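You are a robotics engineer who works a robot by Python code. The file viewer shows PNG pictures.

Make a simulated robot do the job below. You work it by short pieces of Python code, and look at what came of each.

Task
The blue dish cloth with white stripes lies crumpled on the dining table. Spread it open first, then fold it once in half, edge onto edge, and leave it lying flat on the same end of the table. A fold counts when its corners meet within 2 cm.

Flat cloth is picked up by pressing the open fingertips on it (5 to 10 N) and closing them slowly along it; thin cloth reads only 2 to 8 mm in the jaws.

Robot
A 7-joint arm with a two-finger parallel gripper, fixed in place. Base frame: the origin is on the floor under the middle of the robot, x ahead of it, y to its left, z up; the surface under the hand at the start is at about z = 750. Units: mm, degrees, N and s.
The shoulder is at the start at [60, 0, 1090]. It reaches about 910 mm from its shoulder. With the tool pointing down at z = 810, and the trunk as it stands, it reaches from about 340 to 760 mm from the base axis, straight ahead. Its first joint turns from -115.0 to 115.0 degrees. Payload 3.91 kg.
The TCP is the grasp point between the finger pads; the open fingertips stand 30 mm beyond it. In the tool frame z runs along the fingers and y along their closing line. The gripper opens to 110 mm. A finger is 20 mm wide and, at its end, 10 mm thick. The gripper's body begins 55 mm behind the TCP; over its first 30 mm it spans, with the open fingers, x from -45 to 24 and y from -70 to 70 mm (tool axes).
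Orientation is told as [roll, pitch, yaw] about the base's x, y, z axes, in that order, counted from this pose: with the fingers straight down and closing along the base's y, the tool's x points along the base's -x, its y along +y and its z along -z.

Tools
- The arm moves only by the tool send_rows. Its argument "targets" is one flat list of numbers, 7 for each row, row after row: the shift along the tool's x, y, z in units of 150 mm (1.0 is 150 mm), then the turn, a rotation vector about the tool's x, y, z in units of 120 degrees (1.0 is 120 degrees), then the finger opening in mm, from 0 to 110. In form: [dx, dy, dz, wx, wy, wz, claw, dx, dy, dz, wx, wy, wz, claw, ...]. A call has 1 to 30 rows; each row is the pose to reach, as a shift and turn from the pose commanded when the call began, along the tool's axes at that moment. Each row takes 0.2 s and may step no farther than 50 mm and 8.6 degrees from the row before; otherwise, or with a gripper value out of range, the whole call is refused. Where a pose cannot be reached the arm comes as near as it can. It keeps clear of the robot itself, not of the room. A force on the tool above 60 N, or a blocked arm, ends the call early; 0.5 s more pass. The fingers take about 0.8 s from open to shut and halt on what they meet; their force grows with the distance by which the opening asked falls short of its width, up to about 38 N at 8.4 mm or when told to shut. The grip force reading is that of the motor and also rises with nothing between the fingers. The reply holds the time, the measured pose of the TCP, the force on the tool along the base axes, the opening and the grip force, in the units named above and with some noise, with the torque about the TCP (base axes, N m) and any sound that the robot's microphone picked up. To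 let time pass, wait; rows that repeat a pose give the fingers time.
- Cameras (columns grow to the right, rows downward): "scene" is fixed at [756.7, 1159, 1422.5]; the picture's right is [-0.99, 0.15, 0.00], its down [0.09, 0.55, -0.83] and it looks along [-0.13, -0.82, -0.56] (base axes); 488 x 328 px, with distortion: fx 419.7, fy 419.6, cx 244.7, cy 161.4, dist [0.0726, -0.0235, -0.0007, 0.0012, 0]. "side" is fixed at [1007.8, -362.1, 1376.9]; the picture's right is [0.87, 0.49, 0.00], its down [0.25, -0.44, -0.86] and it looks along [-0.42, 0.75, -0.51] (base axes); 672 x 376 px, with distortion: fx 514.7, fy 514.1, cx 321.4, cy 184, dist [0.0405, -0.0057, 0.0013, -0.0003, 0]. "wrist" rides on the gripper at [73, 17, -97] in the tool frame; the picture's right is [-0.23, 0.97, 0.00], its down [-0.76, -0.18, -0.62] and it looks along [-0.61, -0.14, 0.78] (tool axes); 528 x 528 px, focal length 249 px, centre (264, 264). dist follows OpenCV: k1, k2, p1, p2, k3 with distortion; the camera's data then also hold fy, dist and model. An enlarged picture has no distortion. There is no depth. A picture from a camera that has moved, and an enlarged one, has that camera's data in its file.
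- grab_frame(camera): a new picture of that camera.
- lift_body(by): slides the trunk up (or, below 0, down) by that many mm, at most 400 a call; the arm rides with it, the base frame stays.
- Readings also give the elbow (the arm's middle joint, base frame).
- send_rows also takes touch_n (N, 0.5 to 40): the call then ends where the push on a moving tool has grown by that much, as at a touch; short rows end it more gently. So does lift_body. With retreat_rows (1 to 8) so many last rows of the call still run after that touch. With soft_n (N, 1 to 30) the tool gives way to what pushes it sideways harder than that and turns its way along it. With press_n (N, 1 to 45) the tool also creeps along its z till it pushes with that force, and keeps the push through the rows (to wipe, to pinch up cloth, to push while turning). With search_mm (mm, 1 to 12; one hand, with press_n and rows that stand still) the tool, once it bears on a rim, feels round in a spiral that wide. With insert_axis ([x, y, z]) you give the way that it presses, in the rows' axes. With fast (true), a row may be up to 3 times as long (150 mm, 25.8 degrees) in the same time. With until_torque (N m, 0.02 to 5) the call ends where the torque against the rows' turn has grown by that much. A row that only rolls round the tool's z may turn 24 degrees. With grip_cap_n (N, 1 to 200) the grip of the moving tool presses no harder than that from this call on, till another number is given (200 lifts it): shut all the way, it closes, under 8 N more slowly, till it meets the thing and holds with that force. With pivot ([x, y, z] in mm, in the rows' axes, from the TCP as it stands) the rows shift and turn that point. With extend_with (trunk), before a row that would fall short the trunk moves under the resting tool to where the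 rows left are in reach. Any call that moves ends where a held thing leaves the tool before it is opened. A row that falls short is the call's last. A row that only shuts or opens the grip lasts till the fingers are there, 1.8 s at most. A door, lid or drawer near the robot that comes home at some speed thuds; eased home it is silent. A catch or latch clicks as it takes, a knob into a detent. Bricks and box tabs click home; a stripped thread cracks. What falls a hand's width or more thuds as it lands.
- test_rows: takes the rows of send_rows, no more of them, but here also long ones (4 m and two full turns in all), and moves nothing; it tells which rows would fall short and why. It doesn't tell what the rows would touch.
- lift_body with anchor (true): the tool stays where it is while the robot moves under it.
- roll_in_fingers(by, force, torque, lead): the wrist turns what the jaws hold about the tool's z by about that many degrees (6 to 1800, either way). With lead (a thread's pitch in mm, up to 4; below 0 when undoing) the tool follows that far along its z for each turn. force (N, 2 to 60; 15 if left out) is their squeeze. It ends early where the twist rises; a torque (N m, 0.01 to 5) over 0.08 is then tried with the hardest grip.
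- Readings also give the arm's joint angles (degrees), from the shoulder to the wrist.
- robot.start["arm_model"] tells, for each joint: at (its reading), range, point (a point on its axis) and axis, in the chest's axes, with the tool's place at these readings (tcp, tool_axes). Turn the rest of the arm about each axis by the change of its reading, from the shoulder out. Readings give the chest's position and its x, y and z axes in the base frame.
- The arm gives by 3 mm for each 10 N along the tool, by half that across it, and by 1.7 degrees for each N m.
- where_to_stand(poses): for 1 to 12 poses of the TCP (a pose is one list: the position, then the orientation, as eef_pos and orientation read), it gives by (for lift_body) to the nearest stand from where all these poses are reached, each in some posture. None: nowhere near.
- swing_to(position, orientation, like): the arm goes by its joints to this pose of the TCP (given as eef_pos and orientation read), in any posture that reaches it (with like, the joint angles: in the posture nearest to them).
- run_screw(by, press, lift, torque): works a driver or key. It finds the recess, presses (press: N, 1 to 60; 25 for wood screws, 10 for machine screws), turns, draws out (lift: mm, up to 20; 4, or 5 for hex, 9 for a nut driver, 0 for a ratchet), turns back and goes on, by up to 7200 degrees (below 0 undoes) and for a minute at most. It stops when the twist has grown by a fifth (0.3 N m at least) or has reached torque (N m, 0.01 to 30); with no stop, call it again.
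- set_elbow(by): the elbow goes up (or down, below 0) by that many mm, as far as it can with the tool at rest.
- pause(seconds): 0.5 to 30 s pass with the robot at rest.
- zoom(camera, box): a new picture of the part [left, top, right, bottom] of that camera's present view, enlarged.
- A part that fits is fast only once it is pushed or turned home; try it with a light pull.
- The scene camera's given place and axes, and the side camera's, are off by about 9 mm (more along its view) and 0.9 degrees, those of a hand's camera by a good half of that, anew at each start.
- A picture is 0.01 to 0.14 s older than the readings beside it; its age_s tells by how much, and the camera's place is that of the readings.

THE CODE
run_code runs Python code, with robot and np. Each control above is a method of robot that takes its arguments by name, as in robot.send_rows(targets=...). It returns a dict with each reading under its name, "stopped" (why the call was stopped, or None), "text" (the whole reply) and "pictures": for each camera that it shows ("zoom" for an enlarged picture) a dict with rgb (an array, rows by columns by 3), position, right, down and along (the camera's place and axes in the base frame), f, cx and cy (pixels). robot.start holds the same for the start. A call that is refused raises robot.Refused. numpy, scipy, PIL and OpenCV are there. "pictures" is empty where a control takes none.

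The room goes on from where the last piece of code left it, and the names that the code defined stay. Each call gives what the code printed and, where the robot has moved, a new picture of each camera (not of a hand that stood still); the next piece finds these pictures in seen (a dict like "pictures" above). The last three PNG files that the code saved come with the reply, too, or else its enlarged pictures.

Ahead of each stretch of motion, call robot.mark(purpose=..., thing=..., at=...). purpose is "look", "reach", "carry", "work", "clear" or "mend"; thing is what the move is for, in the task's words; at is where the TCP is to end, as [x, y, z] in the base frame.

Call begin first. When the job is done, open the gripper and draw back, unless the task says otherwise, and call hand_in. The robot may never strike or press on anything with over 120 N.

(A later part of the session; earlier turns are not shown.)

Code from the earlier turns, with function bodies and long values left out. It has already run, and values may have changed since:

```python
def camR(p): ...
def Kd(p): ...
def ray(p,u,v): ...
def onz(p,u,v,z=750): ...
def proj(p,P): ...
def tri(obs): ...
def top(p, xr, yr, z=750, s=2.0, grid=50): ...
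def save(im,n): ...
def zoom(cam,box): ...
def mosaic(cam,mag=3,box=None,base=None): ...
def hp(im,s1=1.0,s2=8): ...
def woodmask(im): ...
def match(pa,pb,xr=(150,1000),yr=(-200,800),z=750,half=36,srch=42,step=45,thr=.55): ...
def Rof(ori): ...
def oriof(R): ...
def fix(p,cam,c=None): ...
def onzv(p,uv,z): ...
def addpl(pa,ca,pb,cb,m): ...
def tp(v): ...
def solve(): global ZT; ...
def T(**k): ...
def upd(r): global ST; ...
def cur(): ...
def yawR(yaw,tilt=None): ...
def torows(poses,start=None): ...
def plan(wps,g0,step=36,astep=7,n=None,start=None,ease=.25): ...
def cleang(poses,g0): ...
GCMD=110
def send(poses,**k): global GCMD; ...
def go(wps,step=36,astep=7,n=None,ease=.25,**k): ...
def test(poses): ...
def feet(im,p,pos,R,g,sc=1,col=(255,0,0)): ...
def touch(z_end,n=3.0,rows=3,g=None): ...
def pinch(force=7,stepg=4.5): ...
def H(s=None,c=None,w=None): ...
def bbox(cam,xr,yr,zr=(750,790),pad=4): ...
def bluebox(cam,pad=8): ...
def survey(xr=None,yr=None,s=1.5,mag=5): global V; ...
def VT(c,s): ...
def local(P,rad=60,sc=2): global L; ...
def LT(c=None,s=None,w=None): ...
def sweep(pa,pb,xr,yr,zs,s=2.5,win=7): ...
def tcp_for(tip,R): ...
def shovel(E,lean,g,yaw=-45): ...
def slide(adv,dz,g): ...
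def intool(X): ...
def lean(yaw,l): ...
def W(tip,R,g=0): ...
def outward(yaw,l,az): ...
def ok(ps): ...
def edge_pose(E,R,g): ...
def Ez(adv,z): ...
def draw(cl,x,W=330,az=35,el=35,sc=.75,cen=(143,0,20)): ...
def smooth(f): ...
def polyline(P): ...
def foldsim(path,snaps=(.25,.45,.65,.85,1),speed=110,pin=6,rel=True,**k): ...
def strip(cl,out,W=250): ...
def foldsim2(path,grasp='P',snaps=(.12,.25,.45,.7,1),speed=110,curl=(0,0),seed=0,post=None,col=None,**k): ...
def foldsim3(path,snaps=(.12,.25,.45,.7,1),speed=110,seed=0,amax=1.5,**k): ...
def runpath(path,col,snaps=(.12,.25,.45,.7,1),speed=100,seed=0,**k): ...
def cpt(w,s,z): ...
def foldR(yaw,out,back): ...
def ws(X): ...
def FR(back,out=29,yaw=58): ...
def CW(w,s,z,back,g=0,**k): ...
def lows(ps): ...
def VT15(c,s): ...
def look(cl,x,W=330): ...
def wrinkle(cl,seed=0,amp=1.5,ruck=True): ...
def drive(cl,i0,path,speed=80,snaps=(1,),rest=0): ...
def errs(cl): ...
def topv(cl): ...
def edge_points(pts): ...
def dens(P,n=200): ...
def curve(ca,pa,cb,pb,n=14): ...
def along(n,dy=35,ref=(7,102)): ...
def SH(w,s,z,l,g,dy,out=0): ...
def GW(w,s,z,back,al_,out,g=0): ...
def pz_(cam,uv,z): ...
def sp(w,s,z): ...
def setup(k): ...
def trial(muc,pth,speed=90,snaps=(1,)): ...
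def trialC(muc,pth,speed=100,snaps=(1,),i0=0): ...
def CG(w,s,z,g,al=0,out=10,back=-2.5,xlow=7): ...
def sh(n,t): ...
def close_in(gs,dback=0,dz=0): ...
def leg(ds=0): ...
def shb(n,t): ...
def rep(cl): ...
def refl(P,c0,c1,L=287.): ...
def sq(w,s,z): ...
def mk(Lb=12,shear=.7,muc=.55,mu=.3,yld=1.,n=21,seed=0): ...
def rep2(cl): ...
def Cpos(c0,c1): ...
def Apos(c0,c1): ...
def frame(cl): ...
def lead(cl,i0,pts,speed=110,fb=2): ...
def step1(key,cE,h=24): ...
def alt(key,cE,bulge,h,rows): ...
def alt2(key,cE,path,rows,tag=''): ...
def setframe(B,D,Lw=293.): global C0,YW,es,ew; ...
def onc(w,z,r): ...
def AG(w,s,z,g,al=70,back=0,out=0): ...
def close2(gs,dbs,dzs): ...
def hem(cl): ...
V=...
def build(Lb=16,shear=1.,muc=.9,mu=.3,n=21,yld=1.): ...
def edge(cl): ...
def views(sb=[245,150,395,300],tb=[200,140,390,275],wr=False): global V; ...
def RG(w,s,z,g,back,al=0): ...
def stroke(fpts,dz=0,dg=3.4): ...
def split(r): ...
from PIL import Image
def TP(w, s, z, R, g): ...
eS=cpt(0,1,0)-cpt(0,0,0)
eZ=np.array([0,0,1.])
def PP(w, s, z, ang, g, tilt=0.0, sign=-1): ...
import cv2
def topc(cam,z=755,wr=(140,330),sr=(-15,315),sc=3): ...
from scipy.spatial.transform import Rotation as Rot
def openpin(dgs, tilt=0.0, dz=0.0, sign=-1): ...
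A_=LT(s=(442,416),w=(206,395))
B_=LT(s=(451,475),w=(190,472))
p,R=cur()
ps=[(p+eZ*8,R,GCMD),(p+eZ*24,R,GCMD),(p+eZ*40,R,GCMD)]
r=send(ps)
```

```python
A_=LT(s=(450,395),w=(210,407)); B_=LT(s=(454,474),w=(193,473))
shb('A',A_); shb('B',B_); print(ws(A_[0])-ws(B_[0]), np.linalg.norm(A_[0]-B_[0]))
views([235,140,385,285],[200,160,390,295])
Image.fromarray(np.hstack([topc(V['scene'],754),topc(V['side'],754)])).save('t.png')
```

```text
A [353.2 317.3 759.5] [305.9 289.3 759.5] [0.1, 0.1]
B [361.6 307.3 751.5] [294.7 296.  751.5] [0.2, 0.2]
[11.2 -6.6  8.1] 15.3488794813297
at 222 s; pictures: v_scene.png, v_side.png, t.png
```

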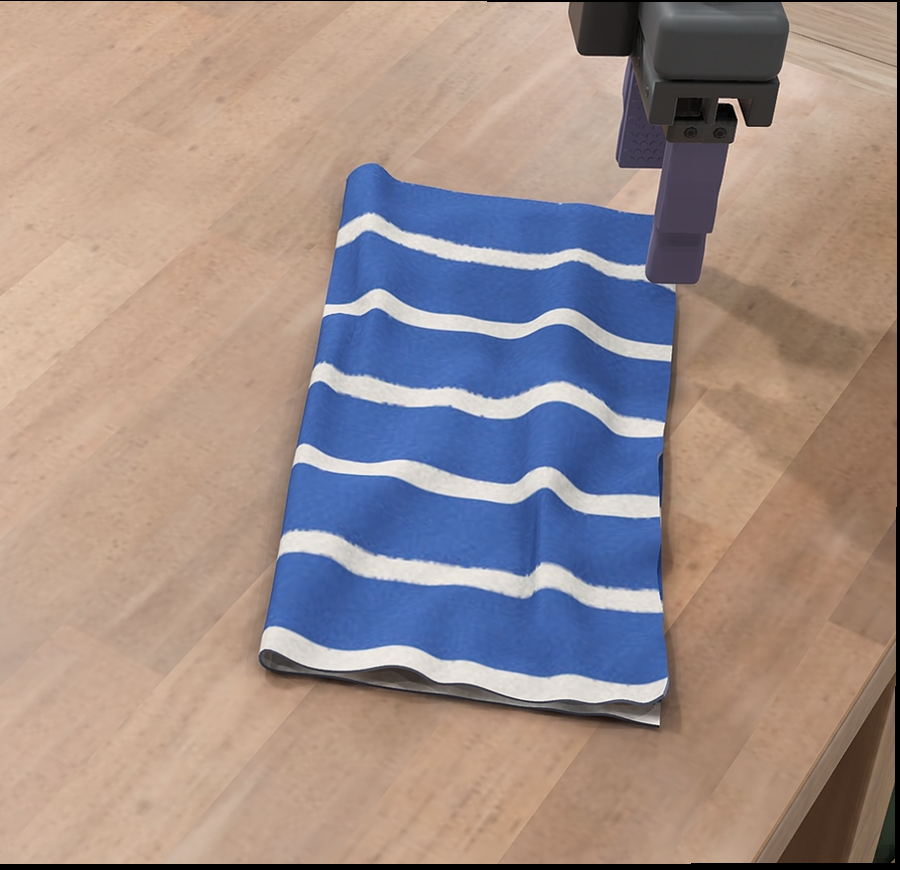

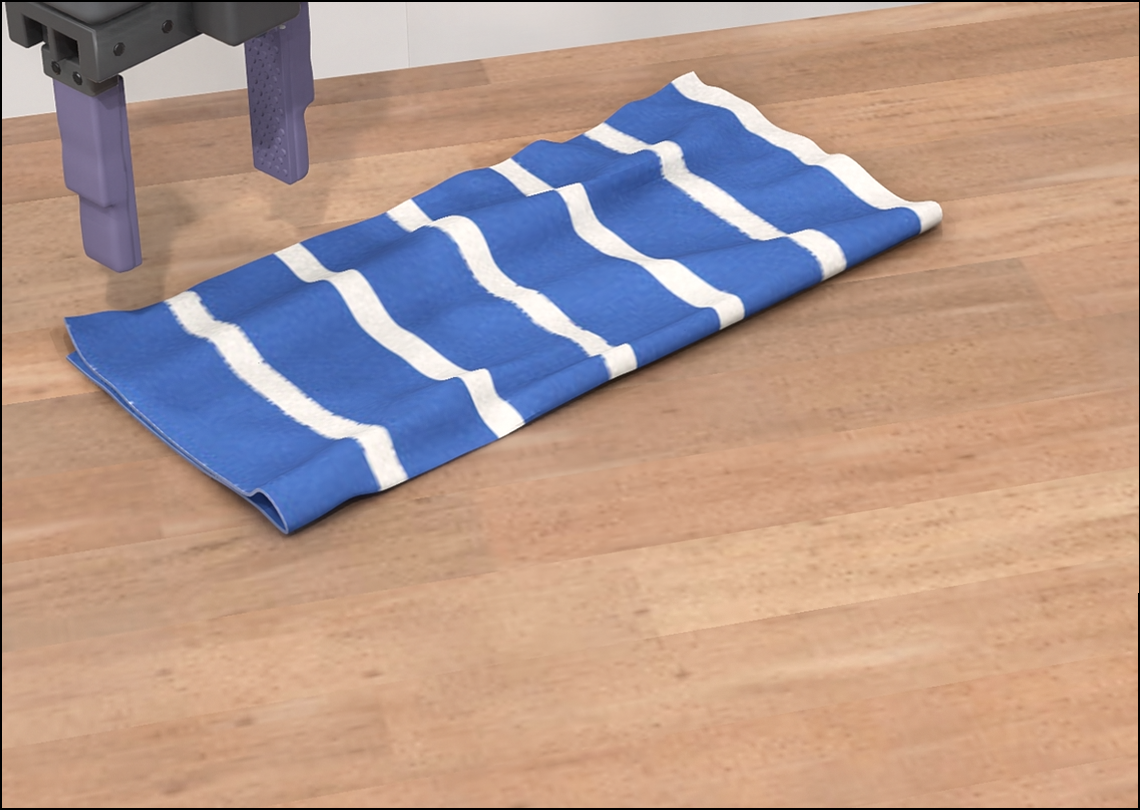

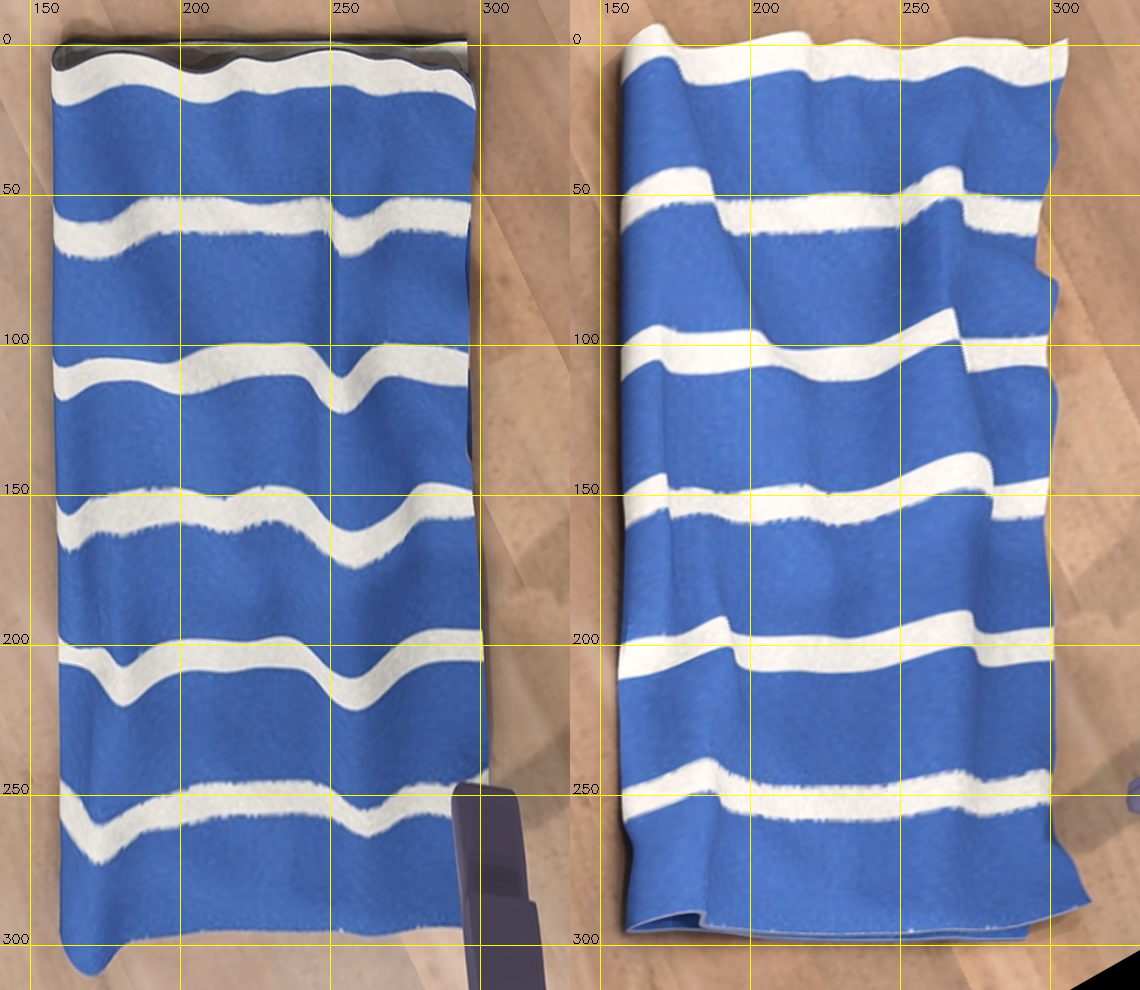

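```python
shb('C',VT((666,695),(694,72))); D_=onz(V['scene'],660,726,750.7); print('D',ws(D_), np.linalg.norm(VT((666,695),(694,72))[0]-D_))
# plane-sweep on the white mask: height of each stripe's centre line as a function of w
def whit(im):
    f=im.astype(float); return np.clip((f[...,0]/(f[...,2]+1)-0.45)/0.4,0,1)*(f[...,0]<f[...,2]*1.16)
def samp(cam,M,P):
    D=P-np.array(cam['position']); zc=D@np.array(cam['along'])
    u=cam['f']*(D@np.array(cam['right']))/zc+cam['cx']; v=cam.get('fy',cam['f'])*(D@np.array(cam['down']))/zc+cam['cy']
    return cv2.remap(M.astype('f4'),u.astype('f4'),v.astype('f4'),cv2.INTER_LINEAR)
Ms={k:whit(V[k]['rgb']) for k in ('scene','side')}
for s0 in (56,104,153,202,251):
    row=[]
    for w in range(162,296,8):
        best=[]
        S=np.arange(s0-20,s0+20,.5)
        for z in np.arange(750,774,.5):
            P=(cpt(w,0,z)[None]+S[:,None]*eS)[None]
            a=samp(V['scene'],Ms['scene'],P)[0]; b=samp(V['side'],Ms['side'],P)[0]
            best.append((np.minimum(a,b).sum()/(np.maximum(a,b).sum()+1e-6),z))
        row.append(max(best)[1]-750)
    print(s0,row)
```

```text
C [456.8 581.5 760.9] [296.4   5.7 760.9] [0.7, 0.7]
D [296.3   1.3 750.7] 11.057685927538818
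56 [np.float64(11.5), np.float64(12.5), np.float64(11.0), np.float64(7.5), np.float64(4.0), np.float64(3.5), np.float64(4.0), np.float64(4.5), np.float64(4.5), np.float64(5.5), np.float64(4.5), np.float64(7.0), np.float64(12.5), np.float64(8.0), np.float64(4.5), np.float64(4.0), np.float64(4.0)]
104 [np.float64(10.5), np.float64(6.5), np.float64(6.0), np.float64(8.5), np.float64(9.0), np.float64(7.0), np.float64(7.0), np.float64(4.5), np.float64(3.0), np.float64(3.5), np.float64(4.5), np.float64(14.5), np.float64(12.0), np.float64(8.0), np.float64(5.0), np.float64(5.5), np.float64(7.0)]
153 [np.float64(10.0), np.float64(7.0), np.float64(5.0), np.float64(4.0), np.float64(4.0), np.float64(4.0), np.float64(5.5), np.float64(6.0), np.float64(3.5), np.float64(3.5), np.float64(7.5), np.float64(14.5), np.float64(16.5), np.float64(14.0), np.float64(9.0), np.float64(4.0), np.float64(4.0)]
202 [np.float64(2.0), np.float64(6.0), np.float64(12.0), np.float64(10.0), np.float64(6.0), np.float64(4.0), np.float64(4.0), np.float64(4.5), np.float64(4.5), np.float64(3.5), np.float64(5.0), np.float64(11.5), np.float64(14.5), np.float64(10.5), np.float64(6.0), np.float64(3.5), np.float64(3.5)]
251 [np.float64(4.5), np.float64(14.0), np.float64(13.5), np.float64(9.0), np.float64(6.5), np.float64(5.0), np.float64(3.5), np.float64(3.5), np.float64(3.5), np.float64(3.0), np.float64(3.0), np.float64(4.5), np.float64(9.0), np.float64(9.0), np.float64(5.0), np.float64(4.5), np.float64(6.0)]
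at 222 s; pictures: none, as the robot has not moved
```

```python
p,R=cur()
tgt=np.array([385.,270.,965.])
ps=cleang(plan([(tgt,R,100.)],GCMD,step=36),GCMD)
print(len(ps),ok(ps))
robot.mark(purpose='clear',thing='dish cloth',at=[float(v) for v in tgt])
r=send(ps)
views([235,140,385,285],[200,160,390,295])
local(cpt(298,290,756),35)
views([235,140,385,285],[200,160,390,295])
```

```text
7 every row is in reach
7 True
t 224.6 pos [384.1, 267.8, 964.6] ori [-0.3, 0.0, -10.5] F [0.0, 0.2, 0.3] open 99.7 grip 0.1 stop None
at 225 s; pictures: scene, wrist, side, l_wrist.png, v_scene.png, v_side.png
```

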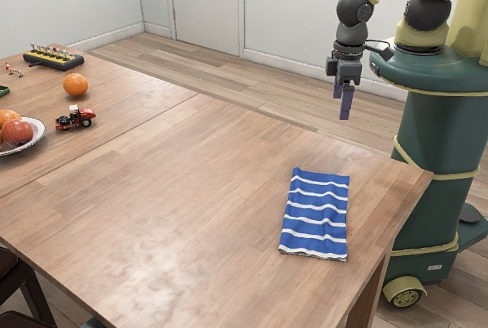

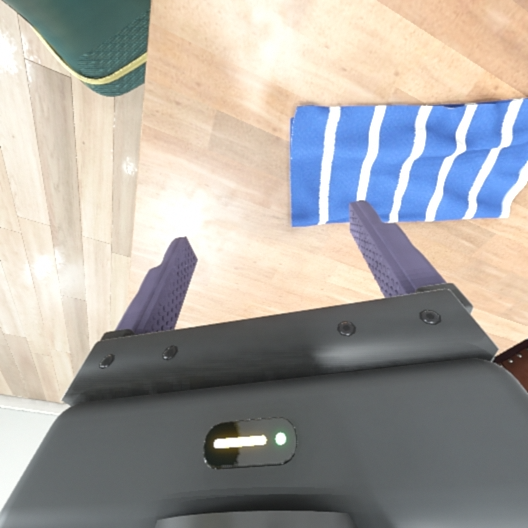

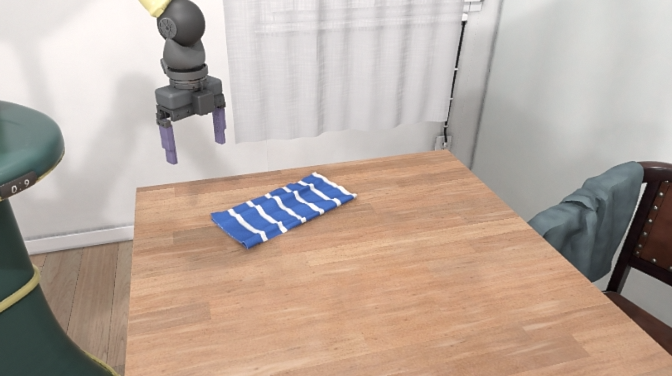

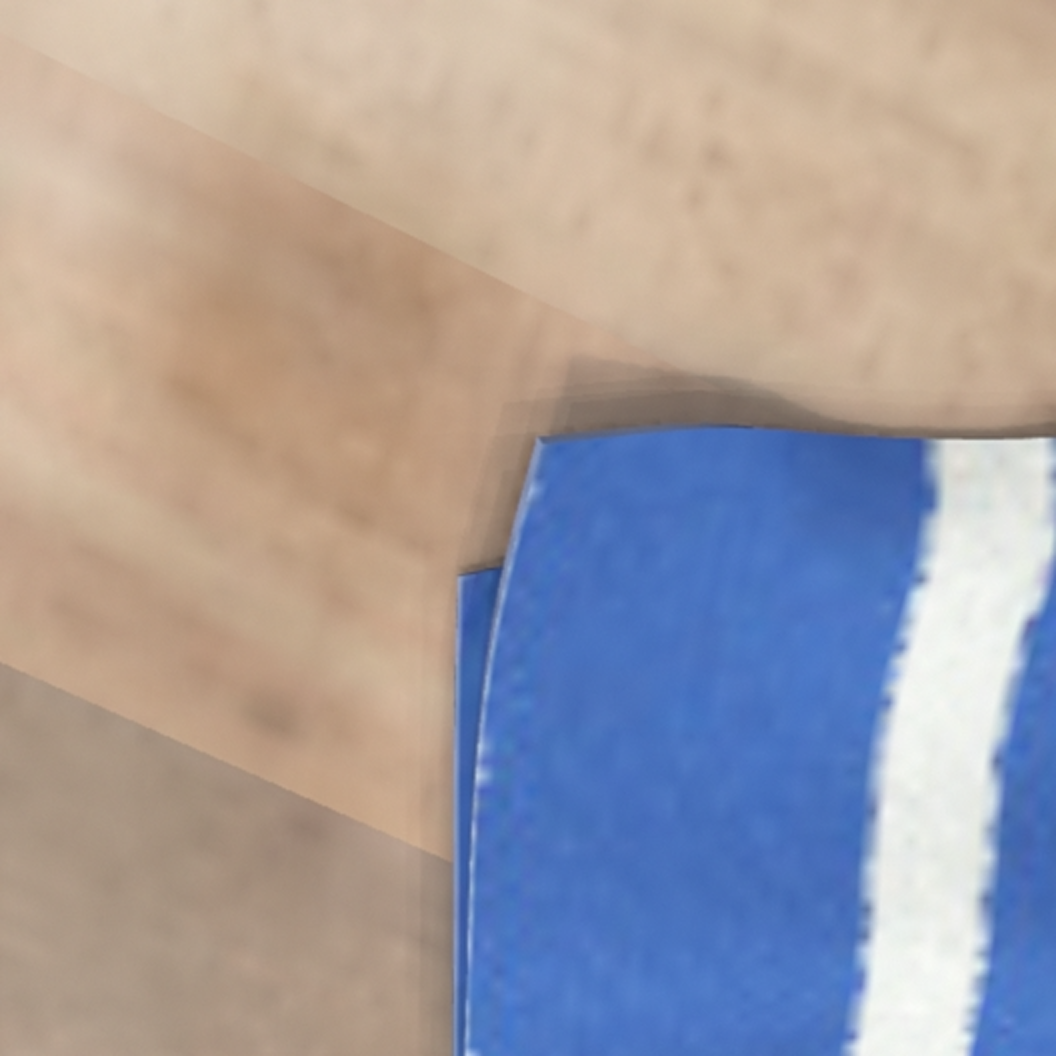

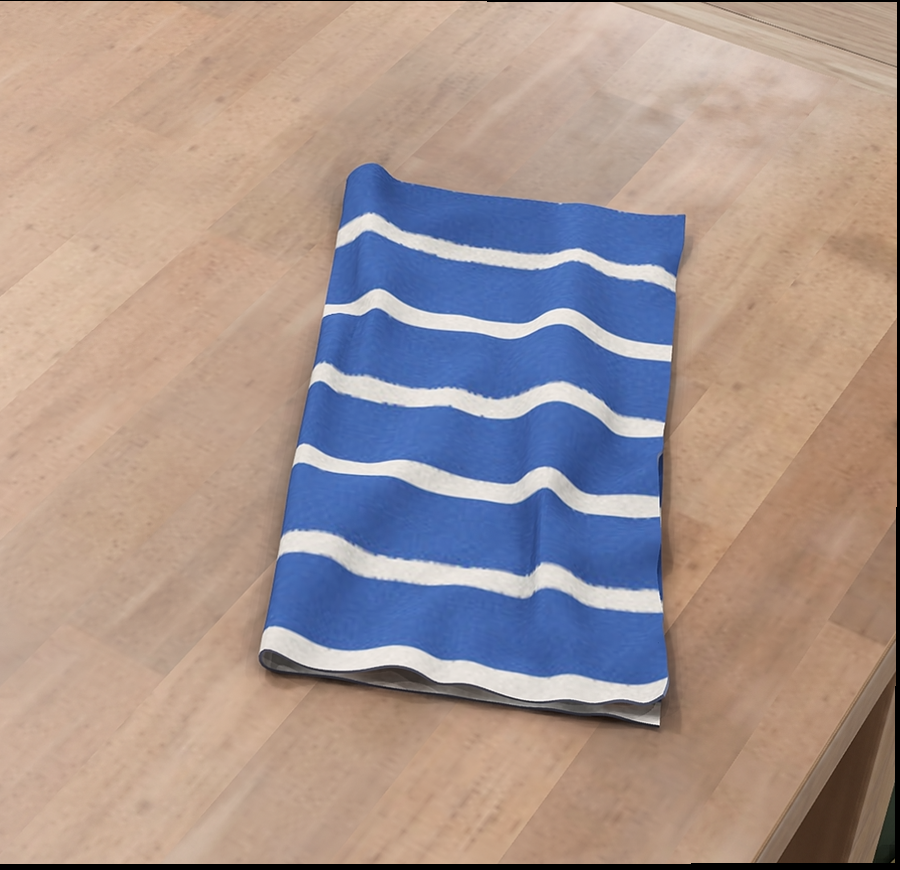

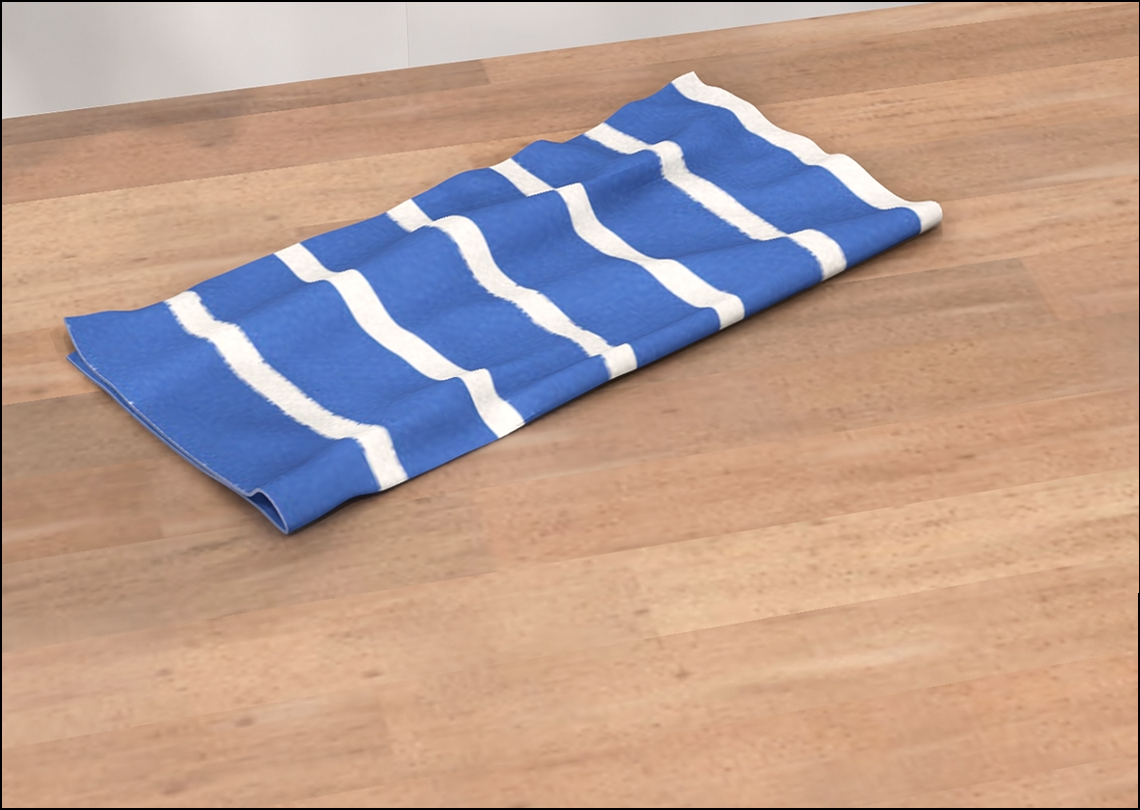

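```python
A_=VT((685.5,215),(64,318)); shb('A fixed cams',A_)
Bs=onz(V['side'],66,357,751.3); print('B side',ws(Bs)); print('A-B',np.linalg.norm(A_[0]-Bs))
Aw=onz(L['wrist'],539,438,759.5); Bw=onz(L['wrist'],458,575,751.3); print('wrist',ws(Aw),ws(Bw),np.linalg.norm(Aw-Bw))
C_=VT((666,695),(694,72)); D_=onz(V['scene'],660,726,750.7); print('C-D',np.linalg.norm(C_[0]-D_))
s0=robot.start['pictures']
a=np.hstack([s0['scene']['rgb'],seen['scene']['rgb']]); b=np.hstack([s0['side']['rgb'],seen['side']['rgb']])
Image.fromarray(a).resize((a.shape[1]*3//2,a.shape[0]*3//2),Image.BICUBIC).save('cmp1.png'); Image.fromarray(b).save('cmp2.png')
```

```text
A fixed cams [352.5 317.6 759. ] [306.7 289.3 759. ] [0.2, 0.2]
B side [295.1 296.1 751.3]
A-B 15.50686463511091
wrist [305.5 289.7 759.5] [294.2 296.2 751.3] 15.418158591304989
C-D 11.057685927538818
at 225 s; pictures: cmp1.png, cmp2.png
```

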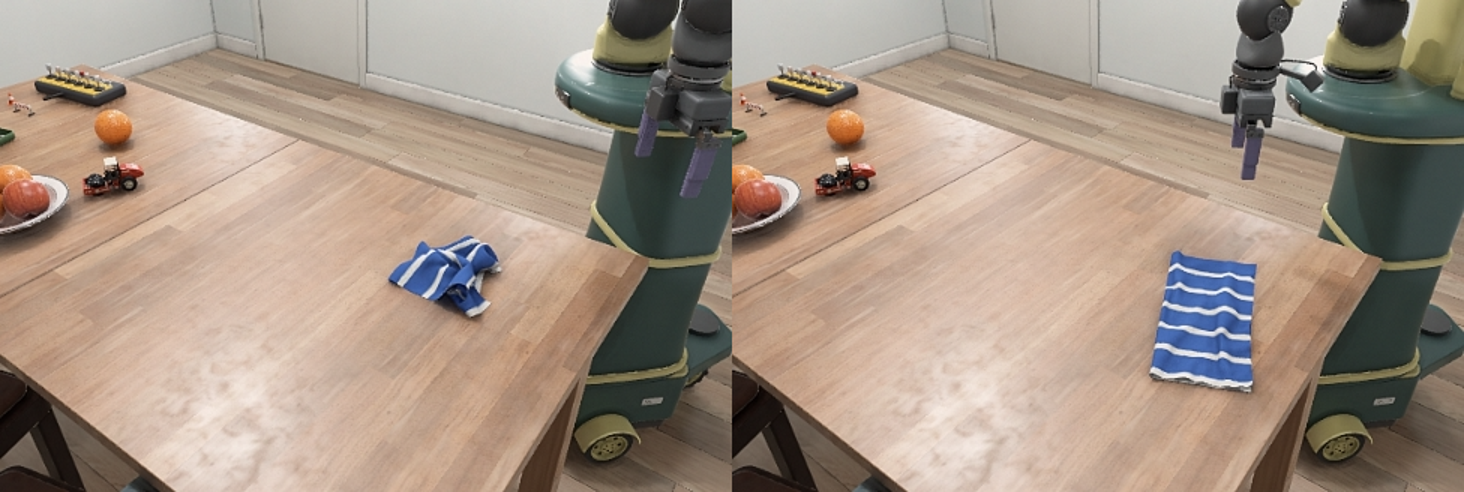

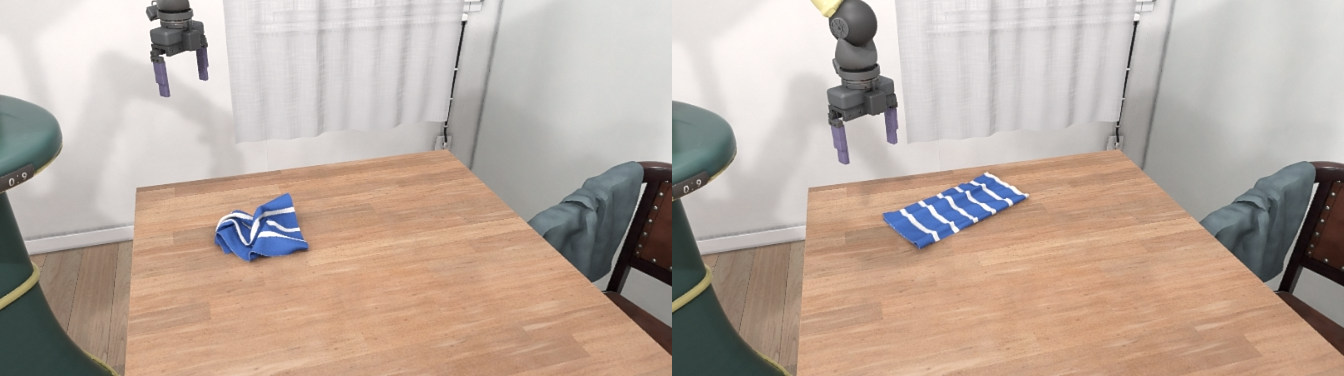

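Request:
hand_in()

```text
Handed in.
```

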